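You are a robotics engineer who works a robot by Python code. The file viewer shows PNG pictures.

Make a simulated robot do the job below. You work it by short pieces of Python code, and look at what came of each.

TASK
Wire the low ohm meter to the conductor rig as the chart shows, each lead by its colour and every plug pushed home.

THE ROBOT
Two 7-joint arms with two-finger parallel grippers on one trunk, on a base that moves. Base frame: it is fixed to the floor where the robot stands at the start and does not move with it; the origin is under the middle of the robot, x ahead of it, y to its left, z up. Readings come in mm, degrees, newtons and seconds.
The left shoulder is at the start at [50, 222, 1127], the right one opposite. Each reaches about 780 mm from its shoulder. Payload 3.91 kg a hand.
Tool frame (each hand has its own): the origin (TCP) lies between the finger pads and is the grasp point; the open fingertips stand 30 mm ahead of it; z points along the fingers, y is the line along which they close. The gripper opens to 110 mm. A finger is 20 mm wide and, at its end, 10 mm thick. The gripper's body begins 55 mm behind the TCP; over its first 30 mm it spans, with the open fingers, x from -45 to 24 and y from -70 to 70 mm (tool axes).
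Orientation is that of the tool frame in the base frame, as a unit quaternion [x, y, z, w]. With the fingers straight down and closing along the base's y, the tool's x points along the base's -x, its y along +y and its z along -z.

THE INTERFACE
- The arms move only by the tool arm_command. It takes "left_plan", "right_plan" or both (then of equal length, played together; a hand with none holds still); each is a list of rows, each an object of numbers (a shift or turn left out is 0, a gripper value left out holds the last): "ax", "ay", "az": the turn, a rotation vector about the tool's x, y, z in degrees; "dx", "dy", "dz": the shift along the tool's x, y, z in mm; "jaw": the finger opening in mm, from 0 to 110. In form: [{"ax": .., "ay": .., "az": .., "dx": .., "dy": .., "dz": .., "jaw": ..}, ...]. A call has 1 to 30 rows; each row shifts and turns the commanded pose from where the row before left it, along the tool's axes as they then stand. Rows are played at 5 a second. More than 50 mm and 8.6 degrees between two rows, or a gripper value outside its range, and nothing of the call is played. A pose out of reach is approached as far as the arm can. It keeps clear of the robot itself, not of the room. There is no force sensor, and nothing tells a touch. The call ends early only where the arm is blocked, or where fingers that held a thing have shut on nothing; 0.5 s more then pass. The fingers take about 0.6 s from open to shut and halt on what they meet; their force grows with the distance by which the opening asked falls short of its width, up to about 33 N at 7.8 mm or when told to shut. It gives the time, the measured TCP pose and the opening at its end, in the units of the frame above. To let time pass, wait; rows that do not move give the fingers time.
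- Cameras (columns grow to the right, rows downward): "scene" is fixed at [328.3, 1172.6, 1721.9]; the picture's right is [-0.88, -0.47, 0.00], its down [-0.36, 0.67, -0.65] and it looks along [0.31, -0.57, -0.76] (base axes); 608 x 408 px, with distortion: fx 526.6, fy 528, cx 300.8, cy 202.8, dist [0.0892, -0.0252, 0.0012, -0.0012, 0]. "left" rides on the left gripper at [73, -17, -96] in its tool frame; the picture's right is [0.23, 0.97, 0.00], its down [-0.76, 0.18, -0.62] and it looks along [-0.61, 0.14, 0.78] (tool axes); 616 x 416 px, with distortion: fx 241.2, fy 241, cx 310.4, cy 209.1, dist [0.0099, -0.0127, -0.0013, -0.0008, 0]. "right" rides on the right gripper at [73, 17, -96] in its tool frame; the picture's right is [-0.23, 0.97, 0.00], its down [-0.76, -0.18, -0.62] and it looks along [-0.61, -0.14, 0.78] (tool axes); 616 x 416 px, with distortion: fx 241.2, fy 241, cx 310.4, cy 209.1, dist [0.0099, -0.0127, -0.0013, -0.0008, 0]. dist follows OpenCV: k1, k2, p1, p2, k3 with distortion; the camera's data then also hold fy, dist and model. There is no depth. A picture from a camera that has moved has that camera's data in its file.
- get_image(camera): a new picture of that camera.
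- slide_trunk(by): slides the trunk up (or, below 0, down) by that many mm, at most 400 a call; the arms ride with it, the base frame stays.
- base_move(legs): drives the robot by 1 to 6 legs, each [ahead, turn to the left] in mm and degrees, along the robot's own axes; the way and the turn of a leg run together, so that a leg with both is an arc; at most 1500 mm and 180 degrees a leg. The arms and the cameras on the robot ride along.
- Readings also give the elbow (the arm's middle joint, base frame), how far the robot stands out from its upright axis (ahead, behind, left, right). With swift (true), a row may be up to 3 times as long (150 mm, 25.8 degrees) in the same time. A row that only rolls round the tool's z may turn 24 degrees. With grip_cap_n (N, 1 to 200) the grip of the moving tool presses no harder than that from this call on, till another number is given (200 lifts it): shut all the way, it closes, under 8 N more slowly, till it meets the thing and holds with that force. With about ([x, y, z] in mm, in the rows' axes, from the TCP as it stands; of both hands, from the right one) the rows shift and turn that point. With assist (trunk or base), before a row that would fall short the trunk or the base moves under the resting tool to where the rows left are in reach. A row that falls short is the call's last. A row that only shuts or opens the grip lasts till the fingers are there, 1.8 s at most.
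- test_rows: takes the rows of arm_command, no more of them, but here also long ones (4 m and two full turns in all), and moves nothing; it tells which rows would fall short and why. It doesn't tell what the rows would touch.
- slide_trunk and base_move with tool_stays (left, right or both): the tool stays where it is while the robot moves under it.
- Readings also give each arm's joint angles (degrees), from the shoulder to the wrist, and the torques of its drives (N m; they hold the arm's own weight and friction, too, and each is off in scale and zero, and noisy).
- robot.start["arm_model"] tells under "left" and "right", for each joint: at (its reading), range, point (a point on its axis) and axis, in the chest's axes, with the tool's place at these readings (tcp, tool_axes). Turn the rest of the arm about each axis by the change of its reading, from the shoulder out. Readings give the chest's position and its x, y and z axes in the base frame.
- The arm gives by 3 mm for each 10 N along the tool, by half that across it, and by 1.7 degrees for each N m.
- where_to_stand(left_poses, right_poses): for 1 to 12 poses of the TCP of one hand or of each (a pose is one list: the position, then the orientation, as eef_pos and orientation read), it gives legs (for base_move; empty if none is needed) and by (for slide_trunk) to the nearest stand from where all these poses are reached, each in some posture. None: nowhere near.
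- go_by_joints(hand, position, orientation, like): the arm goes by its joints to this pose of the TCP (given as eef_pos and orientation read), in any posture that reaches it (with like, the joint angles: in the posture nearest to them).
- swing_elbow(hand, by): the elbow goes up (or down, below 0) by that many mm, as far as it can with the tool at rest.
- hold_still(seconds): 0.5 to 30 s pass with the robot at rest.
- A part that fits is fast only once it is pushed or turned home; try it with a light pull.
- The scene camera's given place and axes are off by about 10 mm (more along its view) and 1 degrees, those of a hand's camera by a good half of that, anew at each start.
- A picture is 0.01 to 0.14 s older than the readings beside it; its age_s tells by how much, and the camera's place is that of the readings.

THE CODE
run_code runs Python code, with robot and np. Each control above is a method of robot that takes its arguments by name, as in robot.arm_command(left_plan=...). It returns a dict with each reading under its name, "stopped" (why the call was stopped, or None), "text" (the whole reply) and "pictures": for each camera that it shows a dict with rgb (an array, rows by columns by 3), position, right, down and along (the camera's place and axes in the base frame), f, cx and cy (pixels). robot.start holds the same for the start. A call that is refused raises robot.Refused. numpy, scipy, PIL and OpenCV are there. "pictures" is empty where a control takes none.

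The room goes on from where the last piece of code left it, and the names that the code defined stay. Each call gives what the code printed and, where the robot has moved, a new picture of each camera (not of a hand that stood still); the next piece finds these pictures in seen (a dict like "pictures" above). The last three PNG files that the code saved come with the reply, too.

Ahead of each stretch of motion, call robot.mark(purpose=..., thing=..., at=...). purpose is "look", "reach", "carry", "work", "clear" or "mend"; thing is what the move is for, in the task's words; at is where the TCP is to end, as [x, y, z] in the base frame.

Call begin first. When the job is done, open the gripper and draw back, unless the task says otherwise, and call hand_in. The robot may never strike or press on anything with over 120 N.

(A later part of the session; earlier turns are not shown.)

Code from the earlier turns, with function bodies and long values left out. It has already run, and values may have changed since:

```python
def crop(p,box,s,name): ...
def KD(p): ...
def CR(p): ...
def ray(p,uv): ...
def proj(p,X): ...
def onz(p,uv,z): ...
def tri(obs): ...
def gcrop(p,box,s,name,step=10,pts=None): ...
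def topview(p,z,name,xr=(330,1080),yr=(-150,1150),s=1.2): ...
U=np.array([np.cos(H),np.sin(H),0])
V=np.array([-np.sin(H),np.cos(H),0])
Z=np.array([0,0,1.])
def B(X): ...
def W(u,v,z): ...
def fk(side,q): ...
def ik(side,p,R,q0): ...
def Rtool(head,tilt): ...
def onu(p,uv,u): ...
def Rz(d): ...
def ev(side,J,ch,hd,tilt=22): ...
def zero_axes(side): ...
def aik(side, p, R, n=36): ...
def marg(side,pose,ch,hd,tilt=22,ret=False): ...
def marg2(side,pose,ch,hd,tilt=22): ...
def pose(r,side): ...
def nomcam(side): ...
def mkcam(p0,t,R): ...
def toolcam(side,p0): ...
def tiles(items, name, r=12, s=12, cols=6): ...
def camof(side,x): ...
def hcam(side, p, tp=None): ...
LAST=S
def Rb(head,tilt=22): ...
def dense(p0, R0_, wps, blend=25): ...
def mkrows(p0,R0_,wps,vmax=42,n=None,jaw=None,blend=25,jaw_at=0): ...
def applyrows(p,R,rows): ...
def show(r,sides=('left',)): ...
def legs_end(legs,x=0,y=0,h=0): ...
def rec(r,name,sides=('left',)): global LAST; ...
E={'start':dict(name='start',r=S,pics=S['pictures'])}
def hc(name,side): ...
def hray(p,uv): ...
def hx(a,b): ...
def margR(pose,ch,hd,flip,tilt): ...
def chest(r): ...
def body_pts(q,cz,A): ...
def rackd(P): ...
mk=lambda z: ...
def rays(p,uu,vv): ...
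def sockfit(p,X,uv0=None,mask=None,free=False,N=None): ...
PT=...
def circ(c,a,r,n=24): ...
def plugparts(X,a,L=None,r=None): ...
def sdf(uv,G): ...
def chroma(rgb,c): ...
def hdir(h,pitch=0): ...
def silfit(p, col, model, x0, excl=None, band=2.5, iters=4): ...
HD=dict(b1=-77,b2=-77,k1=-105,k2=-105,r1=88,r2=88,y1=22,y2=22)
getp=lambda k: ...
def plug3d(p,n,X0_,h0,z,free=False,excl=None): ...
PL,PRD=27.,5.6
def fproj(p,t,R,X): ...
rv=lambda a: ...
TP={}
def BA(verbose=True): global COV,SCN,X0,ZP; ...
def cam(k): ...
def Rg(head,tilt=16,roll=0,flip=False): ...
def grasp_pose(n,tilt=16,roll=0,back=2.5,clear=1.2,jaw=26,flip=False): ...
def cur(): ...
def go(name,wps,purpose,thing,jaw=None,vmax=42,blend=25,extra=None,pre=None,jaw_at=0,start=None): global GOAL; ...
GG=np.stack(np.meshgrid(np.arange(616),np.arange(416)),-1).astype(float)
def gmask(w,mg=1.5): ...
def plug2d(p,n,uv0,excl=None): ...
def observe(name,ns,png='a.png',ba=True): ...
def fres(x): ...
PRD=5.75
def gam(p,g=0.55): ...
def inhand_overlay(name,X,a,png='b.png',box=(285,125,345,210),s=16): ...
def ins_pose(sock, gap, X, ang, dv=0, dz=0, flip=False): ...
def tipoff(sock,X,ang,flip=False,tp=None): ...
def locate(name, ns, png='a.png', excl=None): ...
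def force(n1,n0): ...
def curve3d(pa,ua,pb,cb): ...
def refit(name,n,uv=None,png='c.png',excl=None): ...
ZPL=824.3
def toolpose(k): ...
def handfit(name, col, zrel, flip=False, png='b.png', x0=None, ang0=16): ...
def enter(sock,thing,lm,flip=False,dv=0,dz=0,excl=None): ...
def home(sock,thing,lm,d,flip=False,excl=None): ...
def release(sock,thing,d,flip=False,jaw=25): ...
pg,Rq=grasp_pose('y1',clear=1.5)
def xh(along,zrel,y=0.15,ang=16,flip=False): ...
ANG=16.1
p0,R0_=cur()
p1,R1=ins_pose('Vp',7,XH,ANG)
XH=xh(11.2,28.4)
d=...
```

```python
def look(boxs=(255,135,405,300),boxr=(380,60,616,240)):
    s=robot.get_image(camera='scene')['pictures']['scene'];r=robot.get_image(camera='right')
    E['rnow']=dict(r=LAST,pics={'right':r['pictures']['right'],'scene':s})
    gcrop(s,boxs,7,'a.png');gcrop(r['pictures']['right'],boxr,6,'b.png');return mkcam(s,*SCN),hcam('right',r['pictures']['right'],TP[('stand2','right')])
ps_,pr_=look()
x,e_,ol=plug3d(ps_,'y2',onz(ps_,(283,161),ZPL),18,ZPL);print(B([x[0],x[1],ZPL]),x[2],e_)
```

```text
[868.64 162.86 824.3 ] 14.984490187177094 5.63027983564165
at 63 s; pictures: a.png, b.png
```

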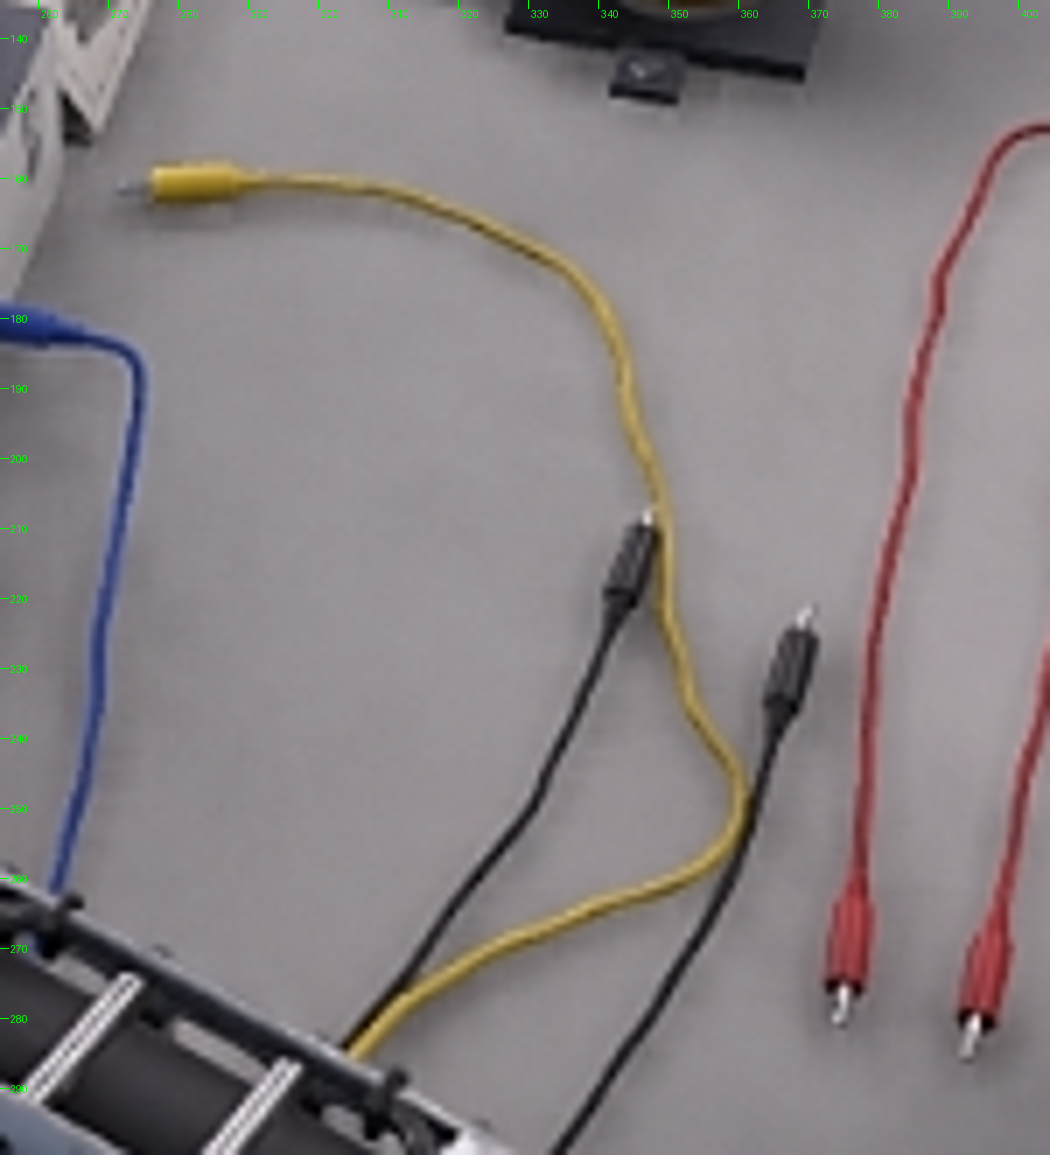

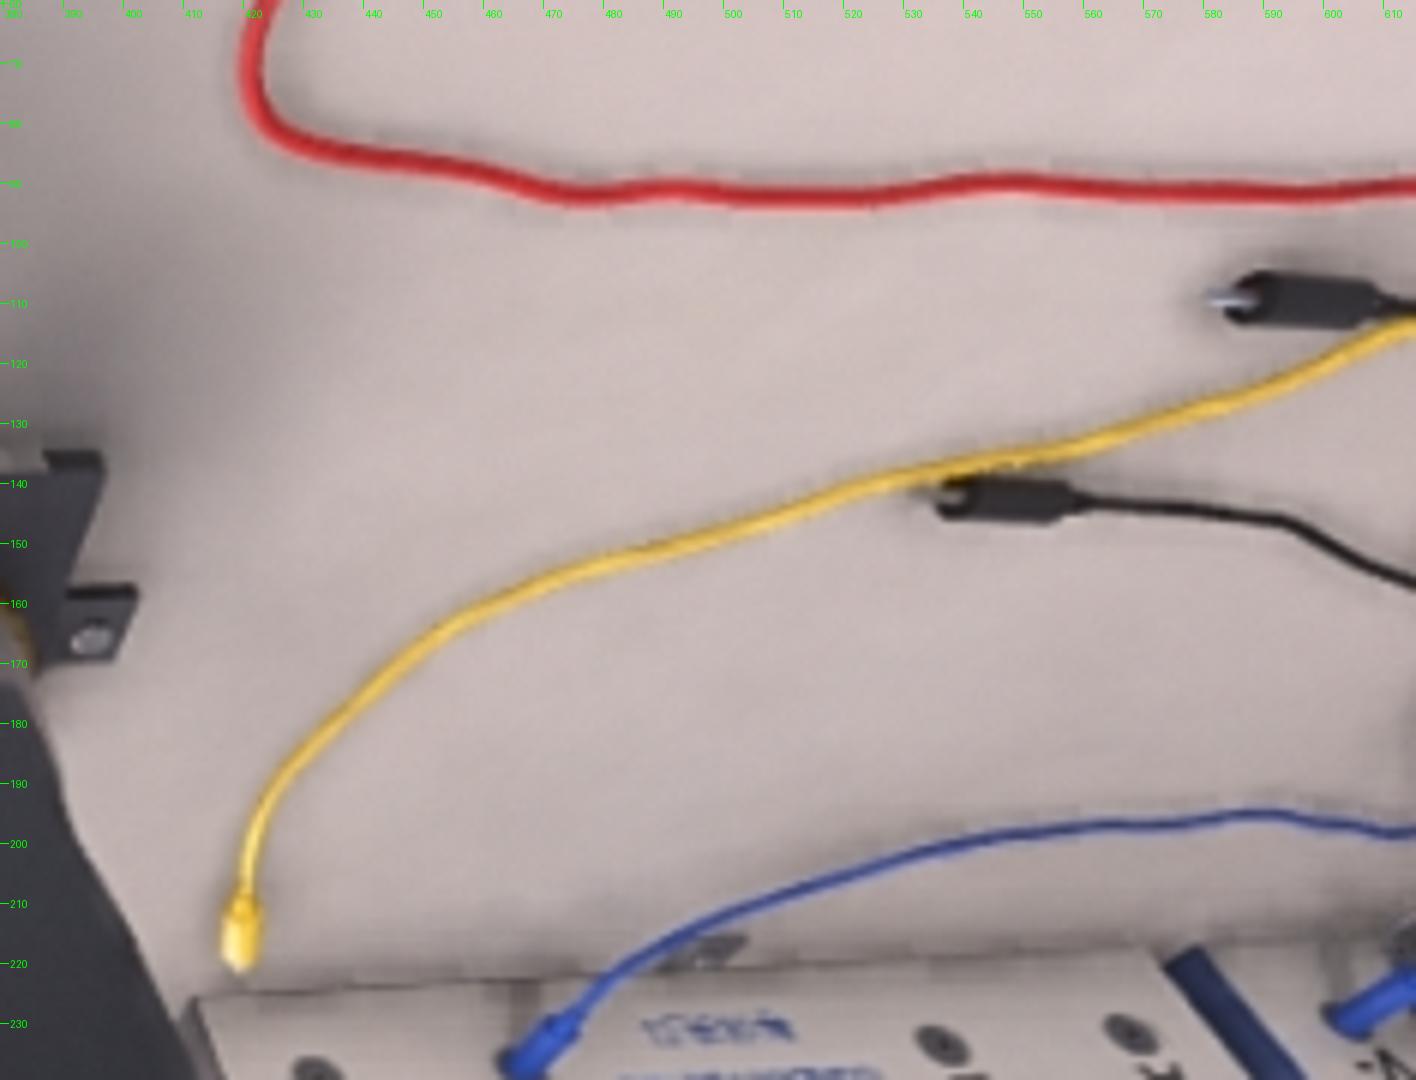

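```python
PT['y2n']=np.array([x[0],x[1],ZPL]);HD['y2n']=x[2]
pn,Rn=release('Vp','yellow lead plug in V+',d)
pg,Rq=grasp_pose('y2n',clear=1.5)
e=go('y2pre',[(pn+Z*30-U*10,Rn),(W(850,560,925),Rg(3)),(W(848,215,922),Rg(14)),(pg+Z*18,Rq)],'reach','second yellow lead plug',start=(pn,Rn),blend=22)
refit('y2pre','y2n')
```

```text
t 63.7 stopped None base [195.5, 340.5, -2.0] chest [196.4, 337.6, 1125.0]
left uvz [888.02 637.38 886.  ] head 0.08 tilt 15.99 roll -0.03 jaw 25.3 q [56.5, 73.7, -57.4, 78.7, 75.8, -73.2, 20.4] tq [8.14, 4.19, 4.46, 0.81, -0.05, 0.11, -0.01] elb [ 558.44  717.93 1080.9 ]
15 rows; goal [858.24 160.08 869.99]
t 67.3 stopped None base [195.6, 340.5, -2.0] chest [196.0, 339.0, 1125.7]
left uvz [857.31 159.55 869.5 ] head 14.86 tilt 15.98 roll 0.14 jaw 25.3 q [71.5, 4.6, -69.0, 55.7, 48.2, -91.5, 77.6] tq [13.04, -0.32, 3.3, 2.75, -0.21, 0.09, 0.09] elb [ 663.57  396.26 1041.1 ]
y2n [867.76 164.83 824.3 ] moved [-0.88  1.96  0.  ] head 18.5 rms 7.1
plug in tool [ 2.12  2.08 46.39] tcp [857.93 159.93 869.47]
at 67 s; pictures: scene, left, c.png
```

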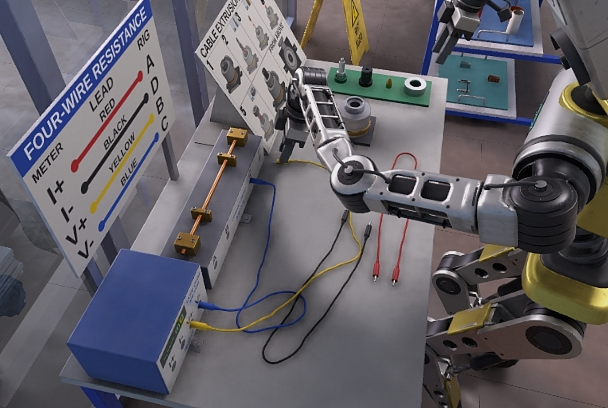

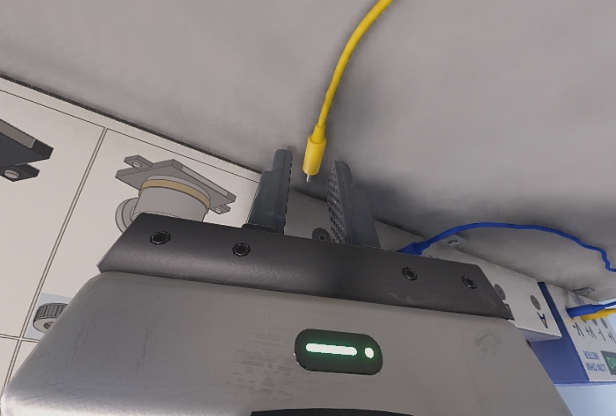

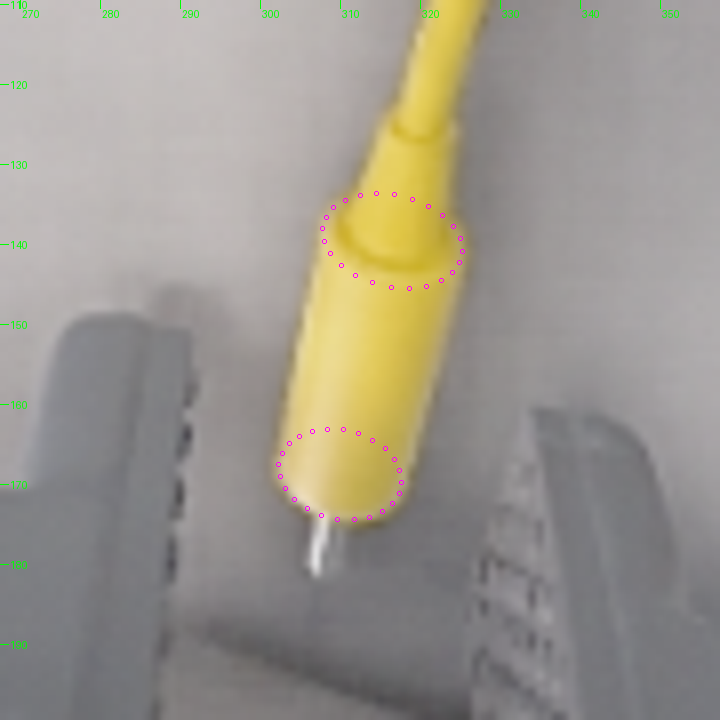

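```python
pg,Rq=grasp_pose('y2n',clear=1.5)
e=go('y2grip',[(pg,Rq)],'reach','second yellow lead plug',vmax=12,extra=[{},{'jaw':0}])
print(B(cur()[0]));handfit('y2grip','y',28.2)
```

```text
4 rows; goal [857.55 161.4  851.99]
t 68.5 stopped None base [195.6, 340.5, -2.0] chest [196.0, 338.9, 1125.7]
left uvz [857.69 162.14 853.  ] head 18.75 tilt 15.86 roll -0.37 jaw 10.7 q [69.6, 4.5, -69.0, 55.0, 46.8, -90.4, 81.3] tq [13.28, -0.61, 3.36, 2.59, -0.22, 0.05, -0.01] elb [ 662.31  393.49 1028.7 ]
[857.6  162.76 852.6 ]
in hand [11.26  0.33 13.68] [-3.06  0.33 30.21] 7.4
at 69 s; pictures: scene, left, b.png
```

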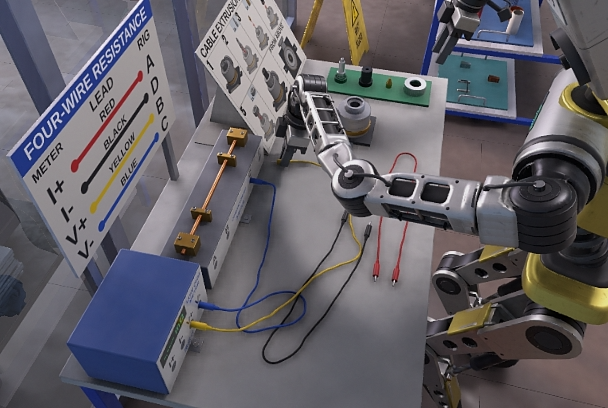

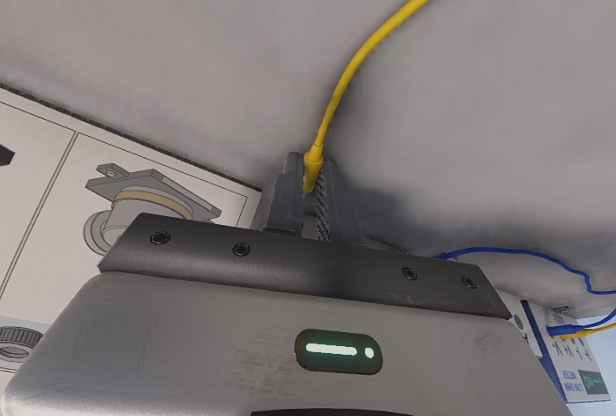

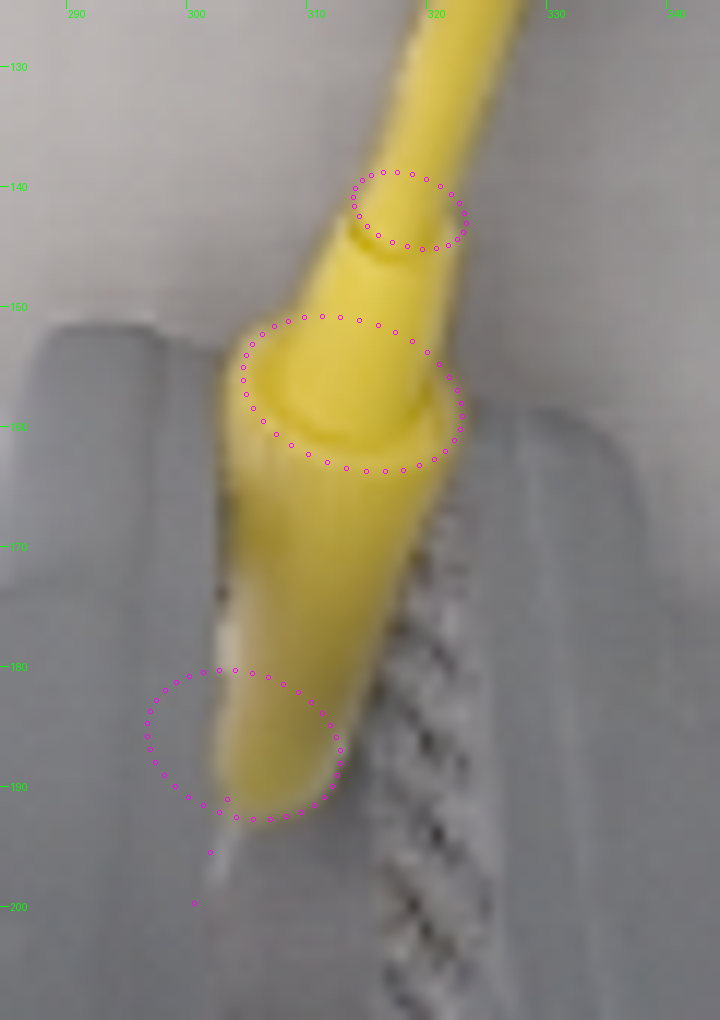

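```python
XH=xh(11.3,28.4);ANG=16.0
p0,R0_=cur();p1,R1=ins_pose('B',7,XH,ANG)
e=go('Bpre',[(p0+Z*50-U*10+V*5,Rg(17)),(W(805,240,1060),Rg(12)),(W(845,430,1080),Rg(4)),(W(858,437,930),Rg(0)),(p1-U*7+Z*2,R1),(p1,R1)],'carry','yellow lead plug to rig socket B',vmax=40,blend=45)
handfit('Bpre','y',28.4);locate('Bpre',['A','Ip','Im']);tipoff('B',XH,ANG)
```

```text
18 rows; goal [867.89 433.1  885.9 ]
t 72.5 stopped None base [195.6, 340.5, -2.0] chest [196.1, 337.9, 1124.7]
left uvz [868.52 431.31 887.1 ] head -0.08 tilt 16.06 roll 0.45 jaw 10.7 q [78.2, 56.8, -84.1, 93.3, 70.1, -77.4, 55.3] tq [10.2, 1.24, 4.68, 1.04, -0.2, 0.16, 0.05] elb [ 626.7   650.05 1088.  ]
in hand [11.61  0.08 15.44] [-3.33  0.08 30.5 ] 7.2
corr [-0.21  0.5   0.11 -0.02 -0.01 -0.02] sd [0.46 0.35 0.41] res px [[-0.0, -0.02], [-0.06, -0.14], [0.07, 0.17]]
tip - socket [-6.93 -0.58  0.37] yaw -0.01 pitch 0.04
at 73 s; pictures: scene, left, b.png, a.png
```

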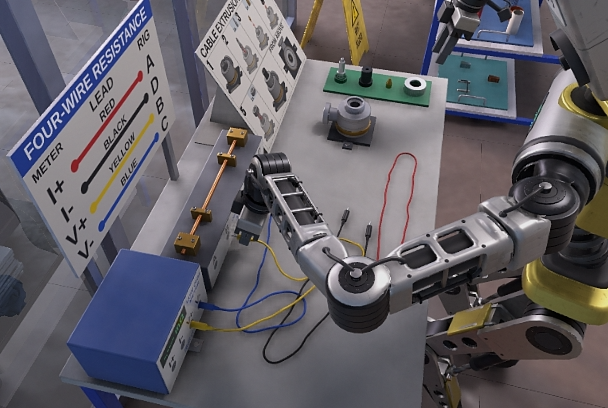

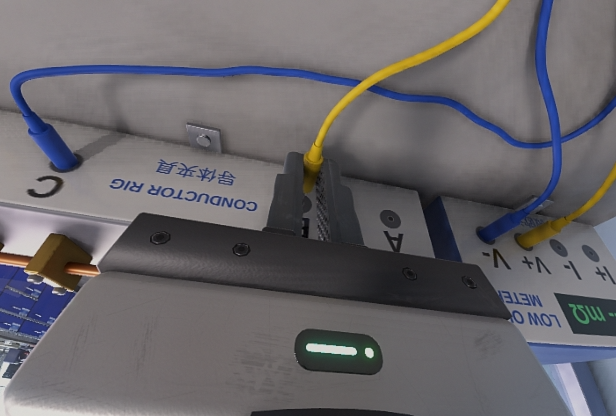

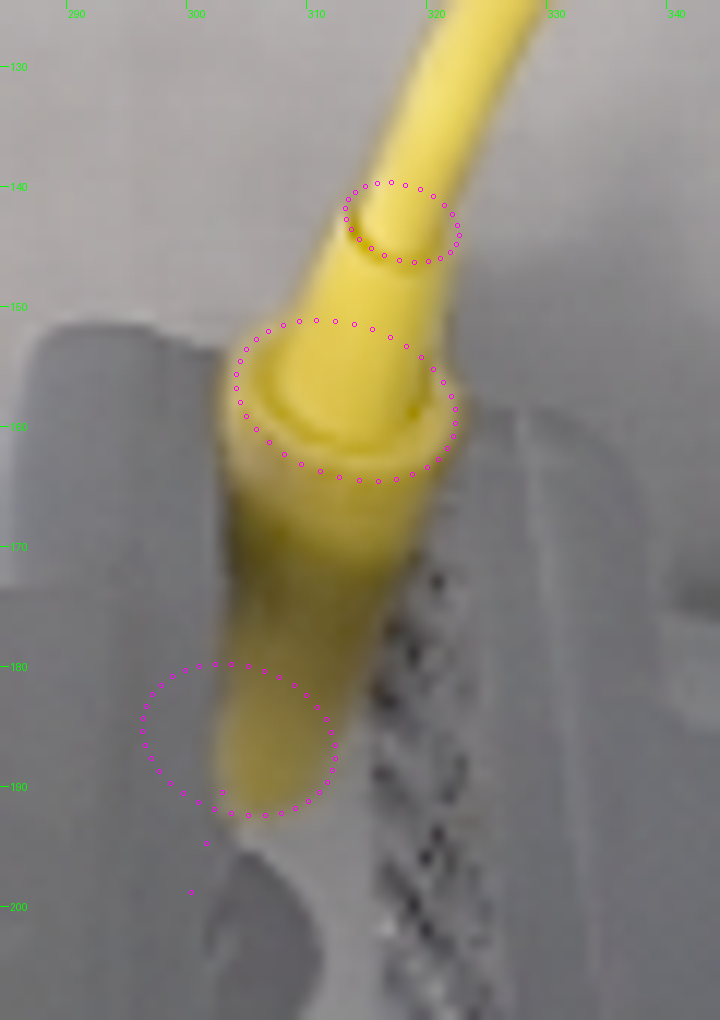

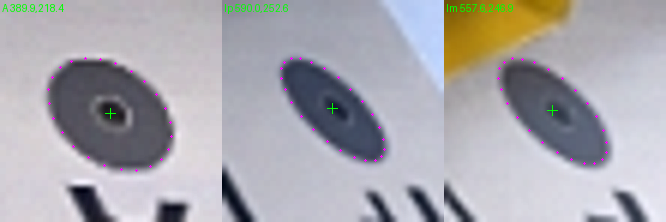

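```python
DONE=['C','Vm','Vp']
_loc=locate
def locate(name,ns,png='a.png',excl=None):
    k=(name,'left');free=[n for n in ns if n not in DONE]
    if len(free)==len(ns): return _loc(name,ns,png,excl)
    if free:_loc(name,free,png,excl)
    p=cam(k);m=np.ones((416,616),bool) if excl is None else excl.copy()
    for n in ns:
        if n in DONE: m&=sdf(proj(p,np.r_[circ(PT[n],U,PRD),circ(PT[n]-U*PL,U,PRD)]),GG)>1.5
    _loc(name,ns,png,m)
XH=xh(11.5,28.4)
locate('Bpre',['A','Im','C']);d=tipoff('B',XH,ANG)
if abs(d[1]+.58)<.7 and abs(d[2]-.37)<.8:
    d=enter('B','yellow lead plug into rig socket B',['A','Im','C'])
    if d[0]>2.5 and abs(d[1:]).max()<1.2: d=home('B','yellow lead plug in rig socket B',['A','Im','C'],d)
```

```text
corr [-0.21  0.46  0.05  0.03  0.01 -0.03] sd [0.46 0.35 0.41] res px [[0.01, -0.02], [-0.01, 0.02]]
corr [-0.42  0.24  0.53 -0.07 -0.02 -0.04] sd [0.12 0.15 0.13] res px [[0.06, -0.18], [-0.04, 0.1], [-0.02, 0.06]]
tip - socket [-6.99 -0.82  0.79] yaw -0.03 pitch 0.04
4 rows; goal [879.69 433.1  885.9 ]
t 73.7 stopped None base [195.5, 340.5, -2.0] chest [195.7, 337.9, 1124.7]
left uvz [878.52 433.08 887.2 ] head 0.31 tilt 15.43 roll 0.01 jaw 10.7 q [78.3, 55.4, -83.7, 89.7, 71.0, -77.1, 53.2] tq [11.38, 0.27, 4.91, 0.31, -0.48, 0.47, -0.02] elb [ 633.98  642.82 1086.7 ]
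corr [-0.01  0.54 -0.62  0.02  0.01 -0.08] sd [0.45 0.37 0.43] res px [[0.02, -0.03], [-0.02, 0.03]]
corr [-0.61  0.    0.2  -0.12 -0.03 -0.17] sd [0.12 0.15 0.11] res px [[0.1, -0.15], [-0.07, 0.09], [-0.03, 0.05]]
tip - socket [ 3.3  -0.15  0.34] yaw 0.13 pitch -0.52
force by hand (u,v,z) [ 2.01 -0.39  0.06]
5 rows; goal [894.99 432.94 886.24]
t 74.9 stopped None base [195.4, 340.4, -2.0] chest [194.7, 337.1, 1125.3]
left uvz [889.27 432.99 887.5 ] head 0.21 tilt 14.64 roll 0.25 jaw 10.7 q [78.4, 53.4, -83.3, 85.3, 72.0, -77.5, 50.4] tq [13.96, 0.61, 6.15, -2.53, -2.19, 2.05, -0.07] elb [ 634.98  633.44 1087.  ]
corr [-0.44  0.09 -0.27  0.04  0.01 -0.05] sd [0.41 0.37 0.44] res px [[0.01, -0.03], [-0.01, 0.03]]
corr [-0.64 -0.16  0.24 -0.06 -0.01 -0.07] sd [0.11 0.13 0.09] res px [[0.06, -0.18], [-0.04, 0.11], [-0.02, 0.06]]
tip - socket [13.87 -0.1   0.24] yaw 0.06 pitch -1.28
force by hand (u,v,z) [13.67 -0.66 -1.66]
2 rows; goal [885.86 432.99 886.14]
t 75.6 stopped None base [195.9, 340.5, -2.0] chest [196.4, 339.3, 1124.4]
left uvz [889.31 432.78 886.8 ] head 0.07 tilt 15.75 roll -0.11 jaw 10.7 q [78.1, 54.4, -83.1, 87.4, 70.9, -76.8, 51.8] tq [10.32, 0.84, 4.73, 1.79, 0.24, 0.1, 0.04] elb [ 637.59  638.54 1087.4 ]
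corr [-0.28  0.03  0.24  0.07  0.02 -0.03] sd [0.41 0.37 0.43] res px [[0.0, -0.03], [-0.0, 0.03]]
corr [-0.32 -0.08  0.61 -0.02 -0.01 -0.02] sd [0.1  0.13 0.09] res px [[0.05, -0.2], [-0.03, 0.13], [-0.02, 0.06]]
tip - socket [13.85 -0.1   0.44] yaw 0.09 pitch -0.21
force by hand (u,v,z) [-2.11 -1.02  0.92]
at 76 s; pictures: scene, left, a.png, b.png
```

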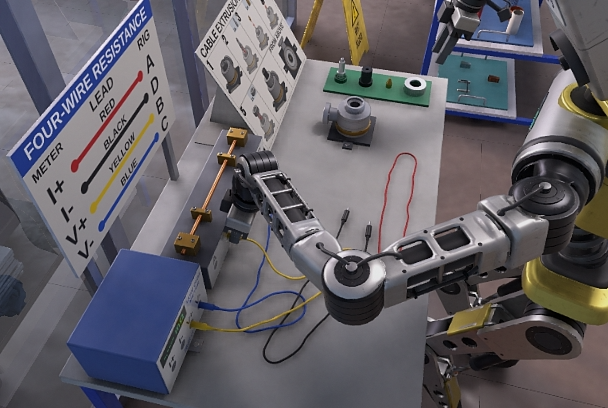

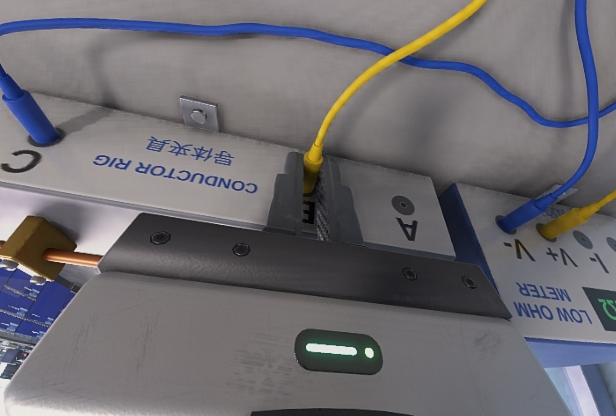

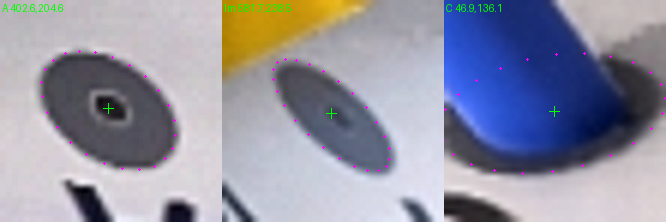

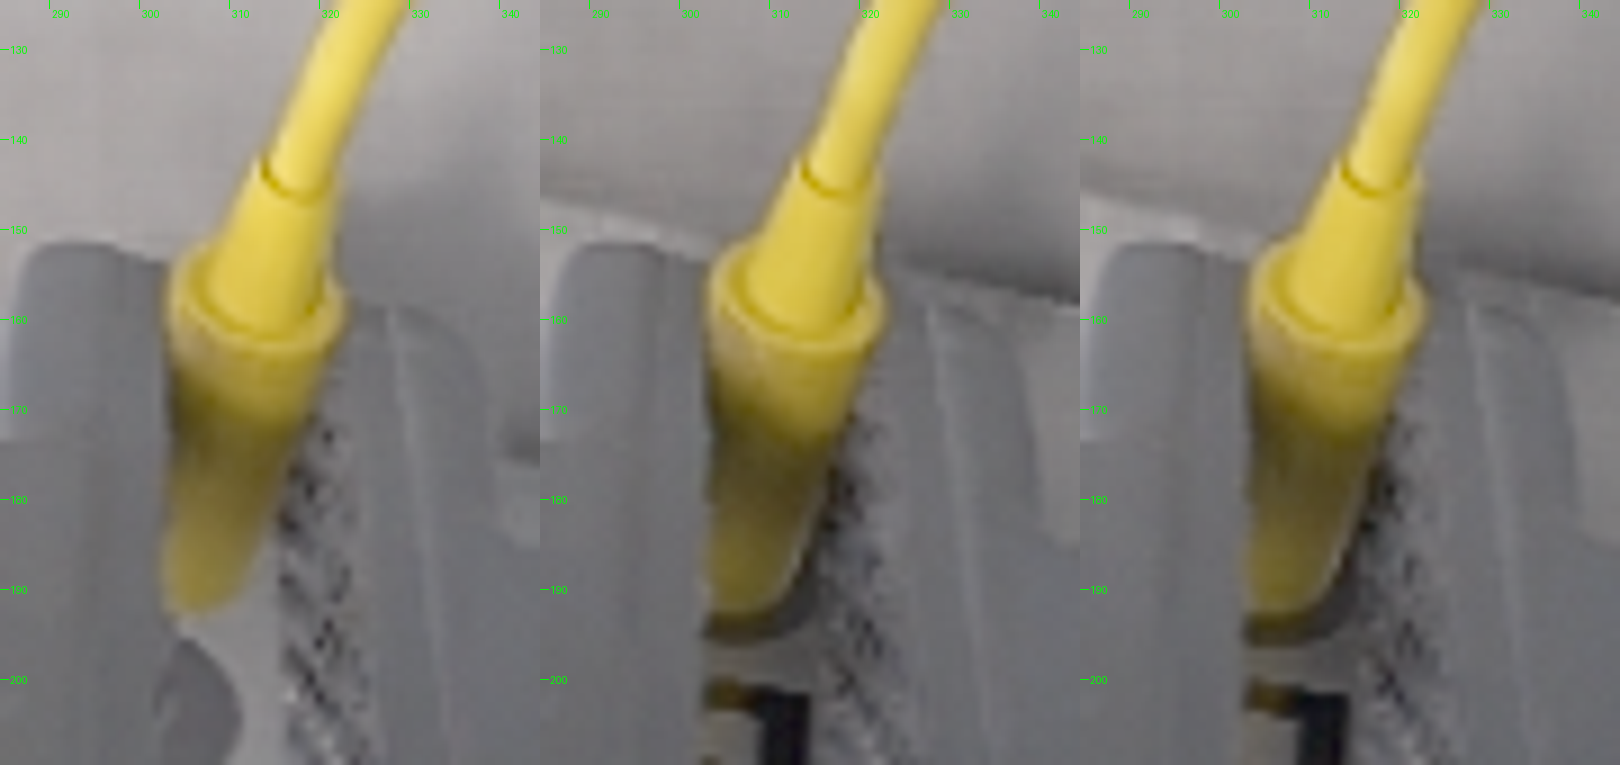

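```python
DONE.append('B')
ps_,pr_=look(boxs=(225,190,405,380))
for n,uv in (('k1',(345,215)),('k2',(368,231))):
    x,e_,ol=plug3d(ps_,n,onz(ps_,uv,ZPL),-92,ZPL);print(n,B([x[0],x[1],ZPL]),x[2],e_)
    x2,e_,ol=plug3d(pr_,n,np.r_[x[:2],ZPL],x[2],ZPL);print(n,B([x2[0],x2[1],ZPL]),x2[2],e_)
    PT[n+'n']=np.r_[(x[:2]+x2[:2])/2,ZPL];HD[n+'n']=(x[2]+x2[2])/2
topview(cam(('y2grip','scene')),821,'c.png',xr=(380,880),yr=(330,960),s=2.2)
```

```text
k1 [689.71 298.2  824.3 ] -95.46175260434163 13.92650106803853
k1 [688.91 297.14 824.3 ] -95.0554939038277 10.927732057881347
k2 [633.49 329.85 824.3 ] -88.52259196608635 15.151756702211806
k2 [632.66 328.18 824.3 ] -87.11766041764697 11.342696898601385
at 76 s; pictures: a.png, b.png, c.png
```

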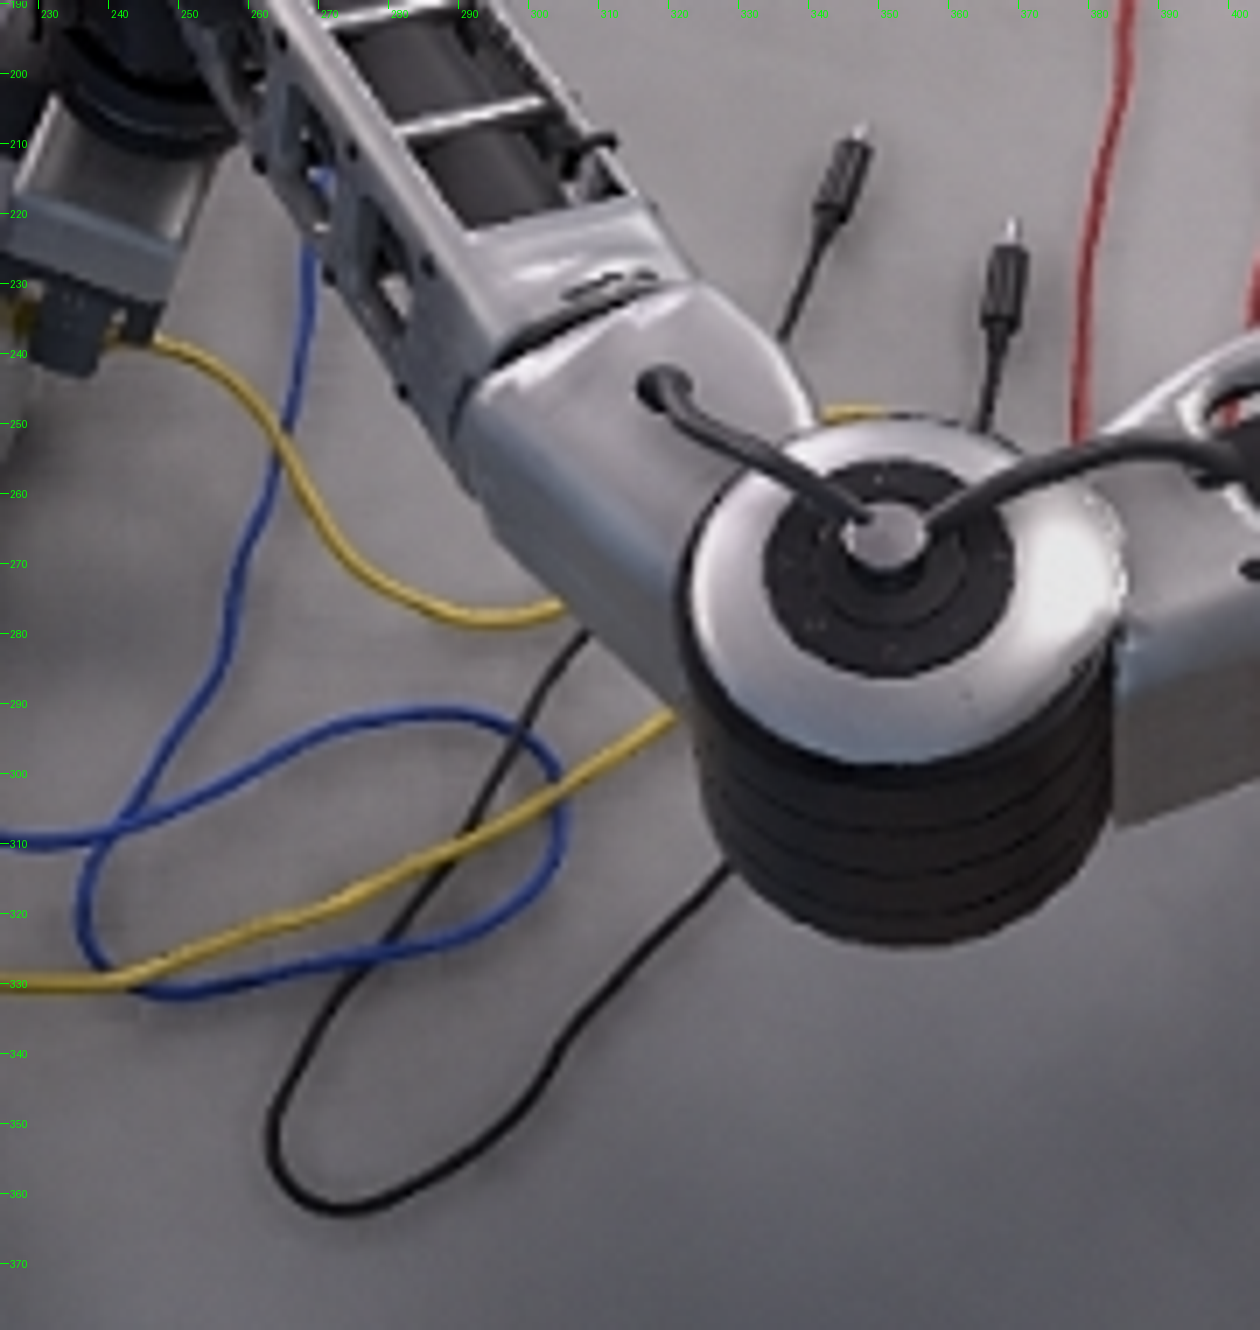

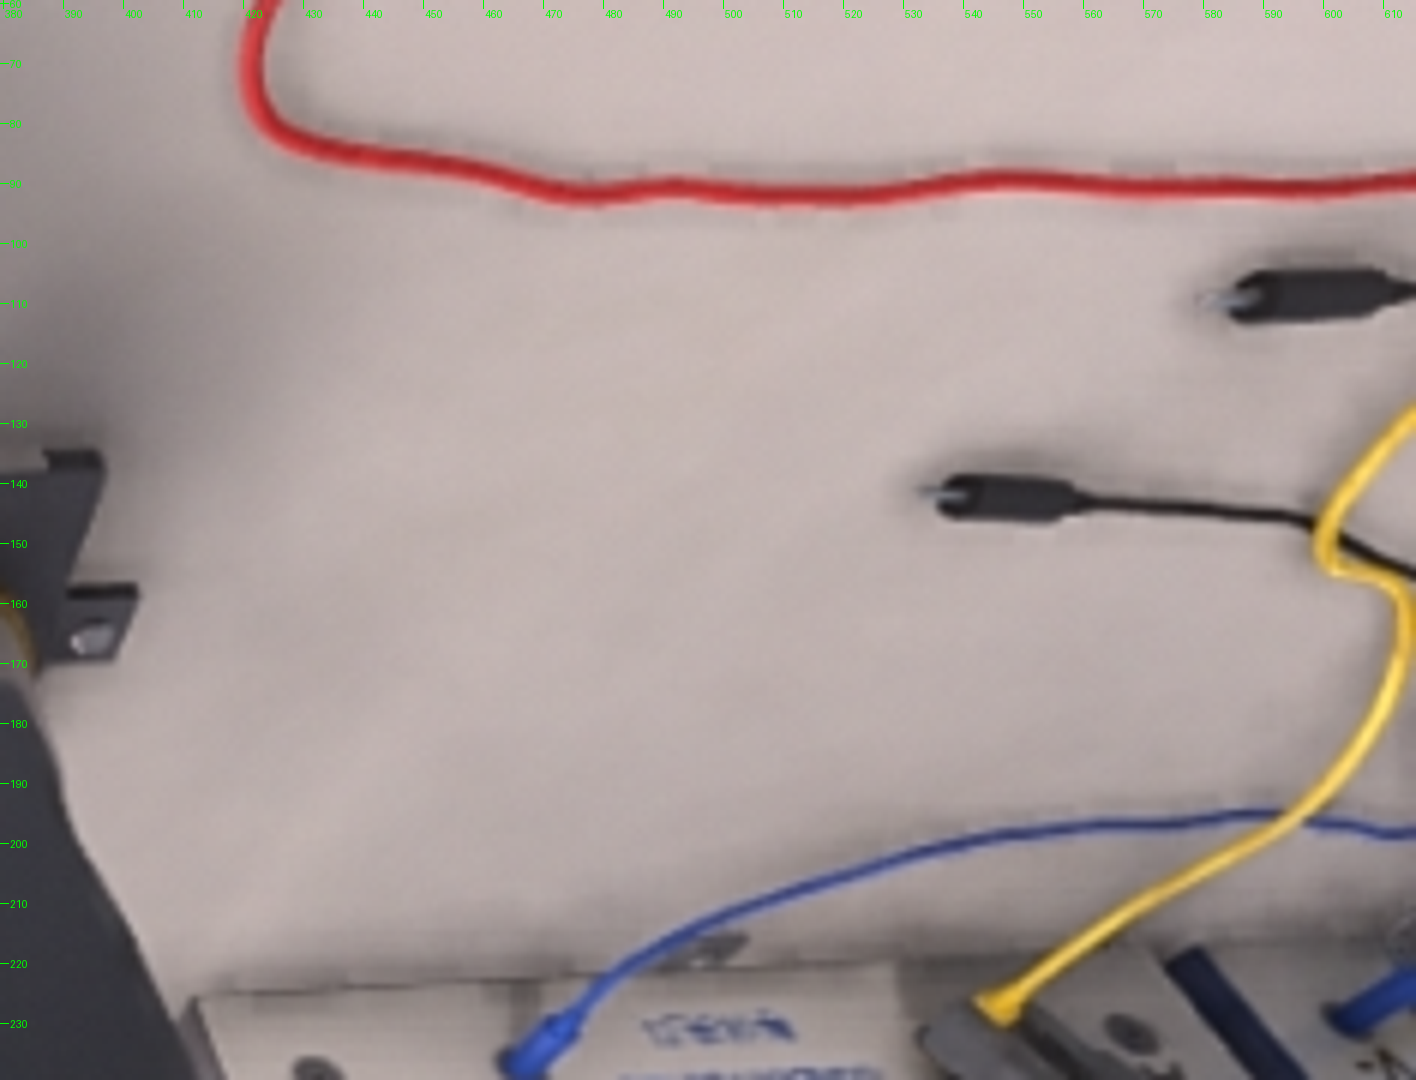

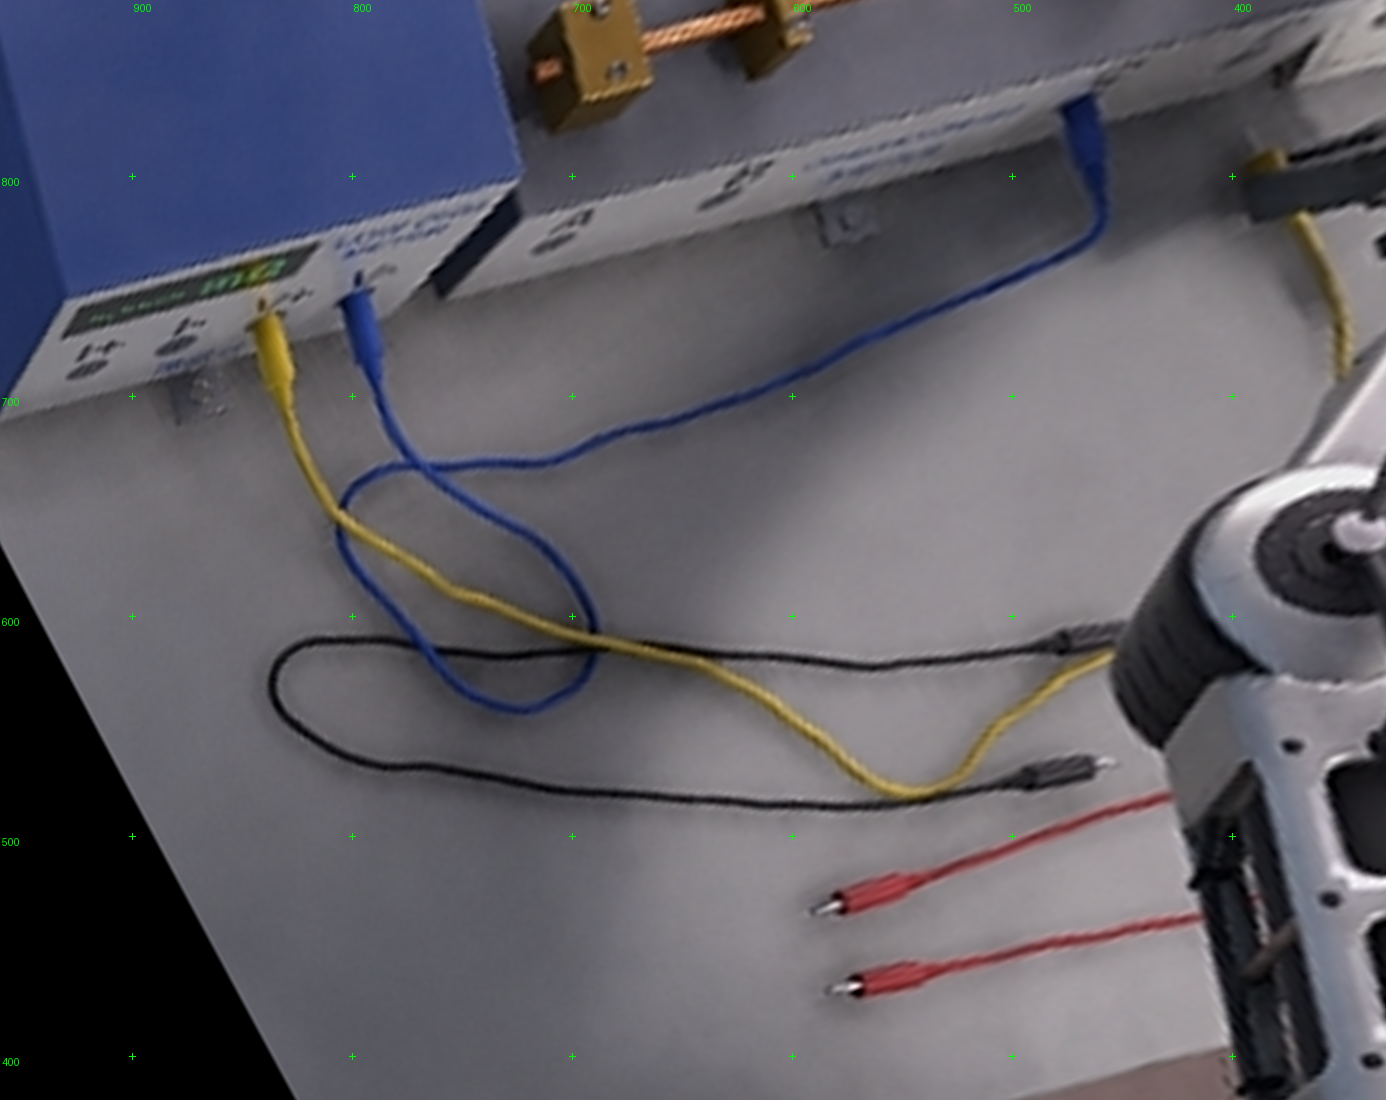

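```python
pn,Rn=release('B','yellow lead plug in B',d)
pg,Rq=grasp_pose('k1n',clear=1.5)
e=go('k1pre',[(pn+Z*30-U*10,Rn),(pg+Z*62+U*20+V*15,Rg(-85)),(pg+Z*18,Rq)],'reach','black lead plug',start=(pn,Rn),blend=22,vmax=44)
refit('k1pre','k1n')
```

```text
t 76.6 stopped None base [195.6, 340.5, -2.0] chest [195.6, 337.8, 1125.1]
left uvz [889.22 432.8  886.8 ] head 0.06 tilt 15.87 roll -0.13 jaw 24.5 q [78.1, 54.3, -83.1, 87.2, 70.9, -76.7, 51.7] tq [10.78, 1.46, 4.69, 0.88, -0.16, 0.14, 0.06] elb [ 637.59  638.54 1087.4 ]
15 rows; goal [690.3  308.39 869.99]
t 80.1 stopped None base [195.6, 340.5, -2.0] chest [195.1, 339.1, 1126.9]
left uvz [691.58 308.   870.6 ] head -95.46 tilt 16.13 roll -0.37 jaw 24.5 q [74.1, 54.5, -85.9, 118.3, 82.2, -71.1, -15.3] tq [8.57, 1.15, 4.55, 1.63, 0.0, 0.19, 0.08] elb [ 631.12  637.58 1075.8 ]
k1n [688.55 295.75 824.3 ] moved [-0.76 -1.92  0.  ] head -95.9 rms 14.3
plug in tool [ 0.66 -1.05 48.39] tcp [691.08 308.35 870.97]
at 80 s; pictures: scene, left, c.png
```

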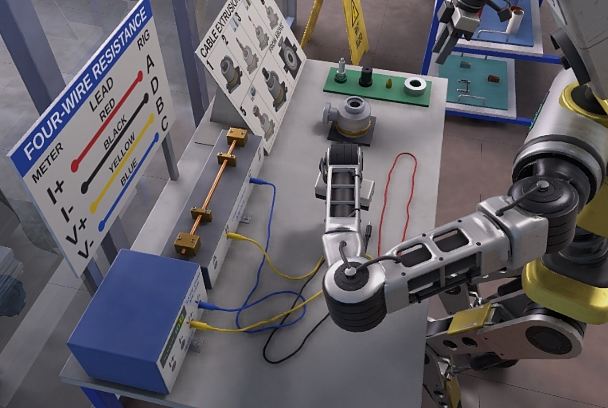

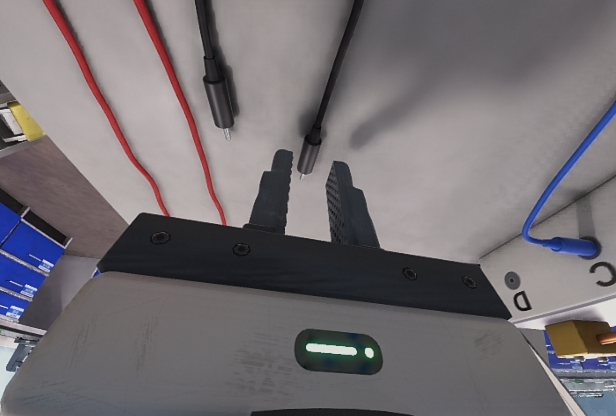

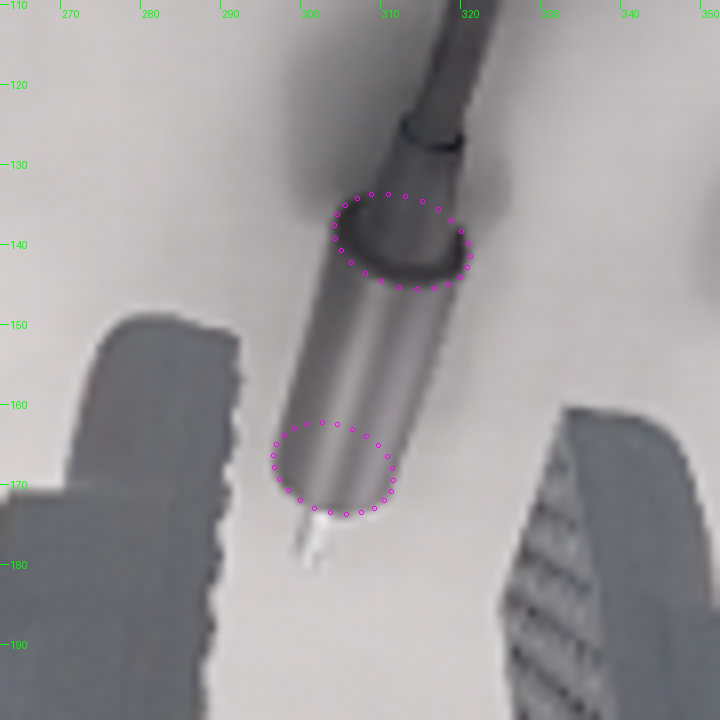

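```python
pg,Rq=grasp_pose('k1n',clear=1.5)
e=go('k1grip',[(pg,Rq)],'reach','black lead plug',vmax=12,extra=[{},{'jaw':0}])
zr=cur()[0][2]-823.85;print(B(cur()[0]),zr)
a=np.array([-np.cos(np.radians(16)),0,np.sin(np.radians(16))])
inhand_overlay('k1grip',xh(11.3,28.4),a)
```

```text
4 rows; goal [689.66 306.46 851.99]
t 81.4 stopped None base [195.6, 340.5, -2.0] chest [195.1, 339.1, 1126.9]
left uvz [689.61 306.46 853.2 ] head -95.82 tilt 15.99 roll 0.02 jaw 10.4 q [72.0, 53.8, -87.0, 117.7, 79.2, -69.3, -15.3] tq [9.14, 1.05, 4.3, 1.45, 0.09, 0.22, 0.03] elb [ 630.83  637.24 1065.4 ]
[689.   306.78 852.64] 28.792300011637735
at 81 s; pictures: scene, left, b.png
```

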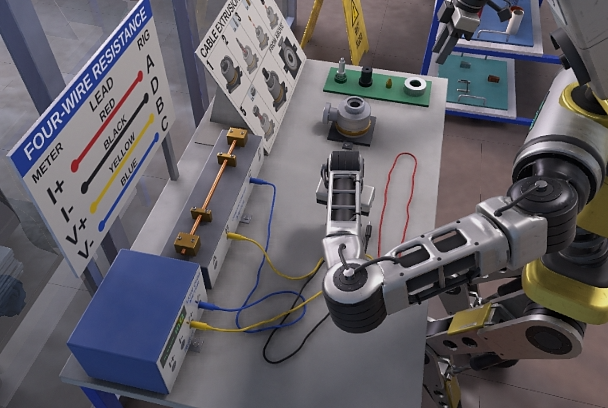

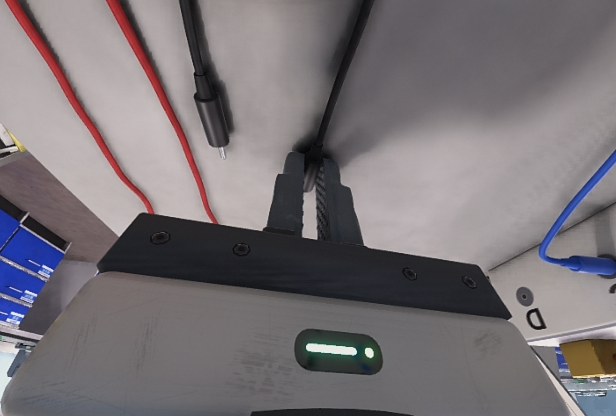

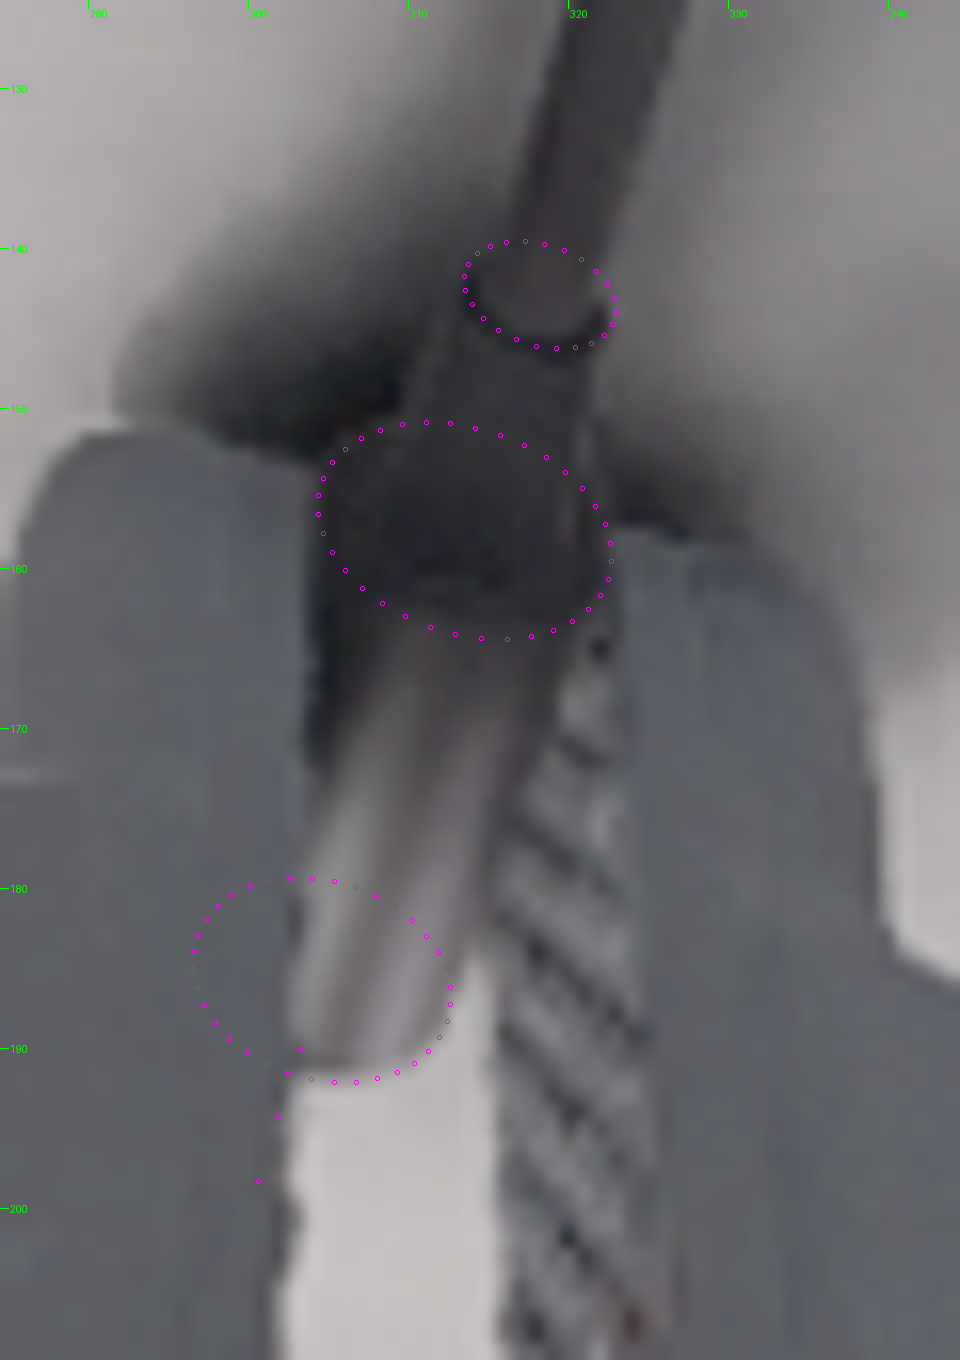

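```python
XH=xh(11.35,28.6);ANG=16.0
p0,R0_=cur();p1,R1=ins_pose('D',7,XH,ANG)
e=go('Dpre',[(p0+Z*28-V*10,Rg(-93)),(W(715,235,888),Rg(-62)),(W(790,198,890),Rg(-22)),(p1-U*14+Z*1,R1),(p1,R1)],'carry','black lead plug to rig socket D',vmax=40,blend=22)
inhand_overlay('Dpre',XH,a,s=12);locate('Dpre',['D','C','A']);tipoff('D',XH,ANG)
```

```text
16 rows; goal [868.47 197.   886.11]
t 85.1 stopped None base [195.6, 340.5, -2.0] chest [195.0, 339.1, 1126.7]
left uvz [869.4  196.17 886.8 ] head -0.17 tilt 16.21 roll -0.14 jaw 10.4 q [78.9, 16.7, -82.0, 66.9, 63.5, -83.6, 67.3] tq [13.22, -0.25, 4.14, 0.88, -0.19, 0.07, -0.04] elb [ 683.66  454.23 1073.5 ]
corr [-0.41 -1.36 -0.21  0.01  0.01  0.01] sd [0.49 0.16 0.39] res px [[-0.01, -0.01], [0.0, 0.0]]
corr [-0.85 -1.4  -0.03 -0.02 -0.   -0.06] sd [0.36 0.17 0.31] res px [[-0.1, 0.12], [0.13, -0.22], [-0.03, 0.06]]
tip - socket [-7.42 -1.45  0.96] yaw -0.14 pitch 0.18
at 85 s; pictures: scene, left, b.png, a.png
```

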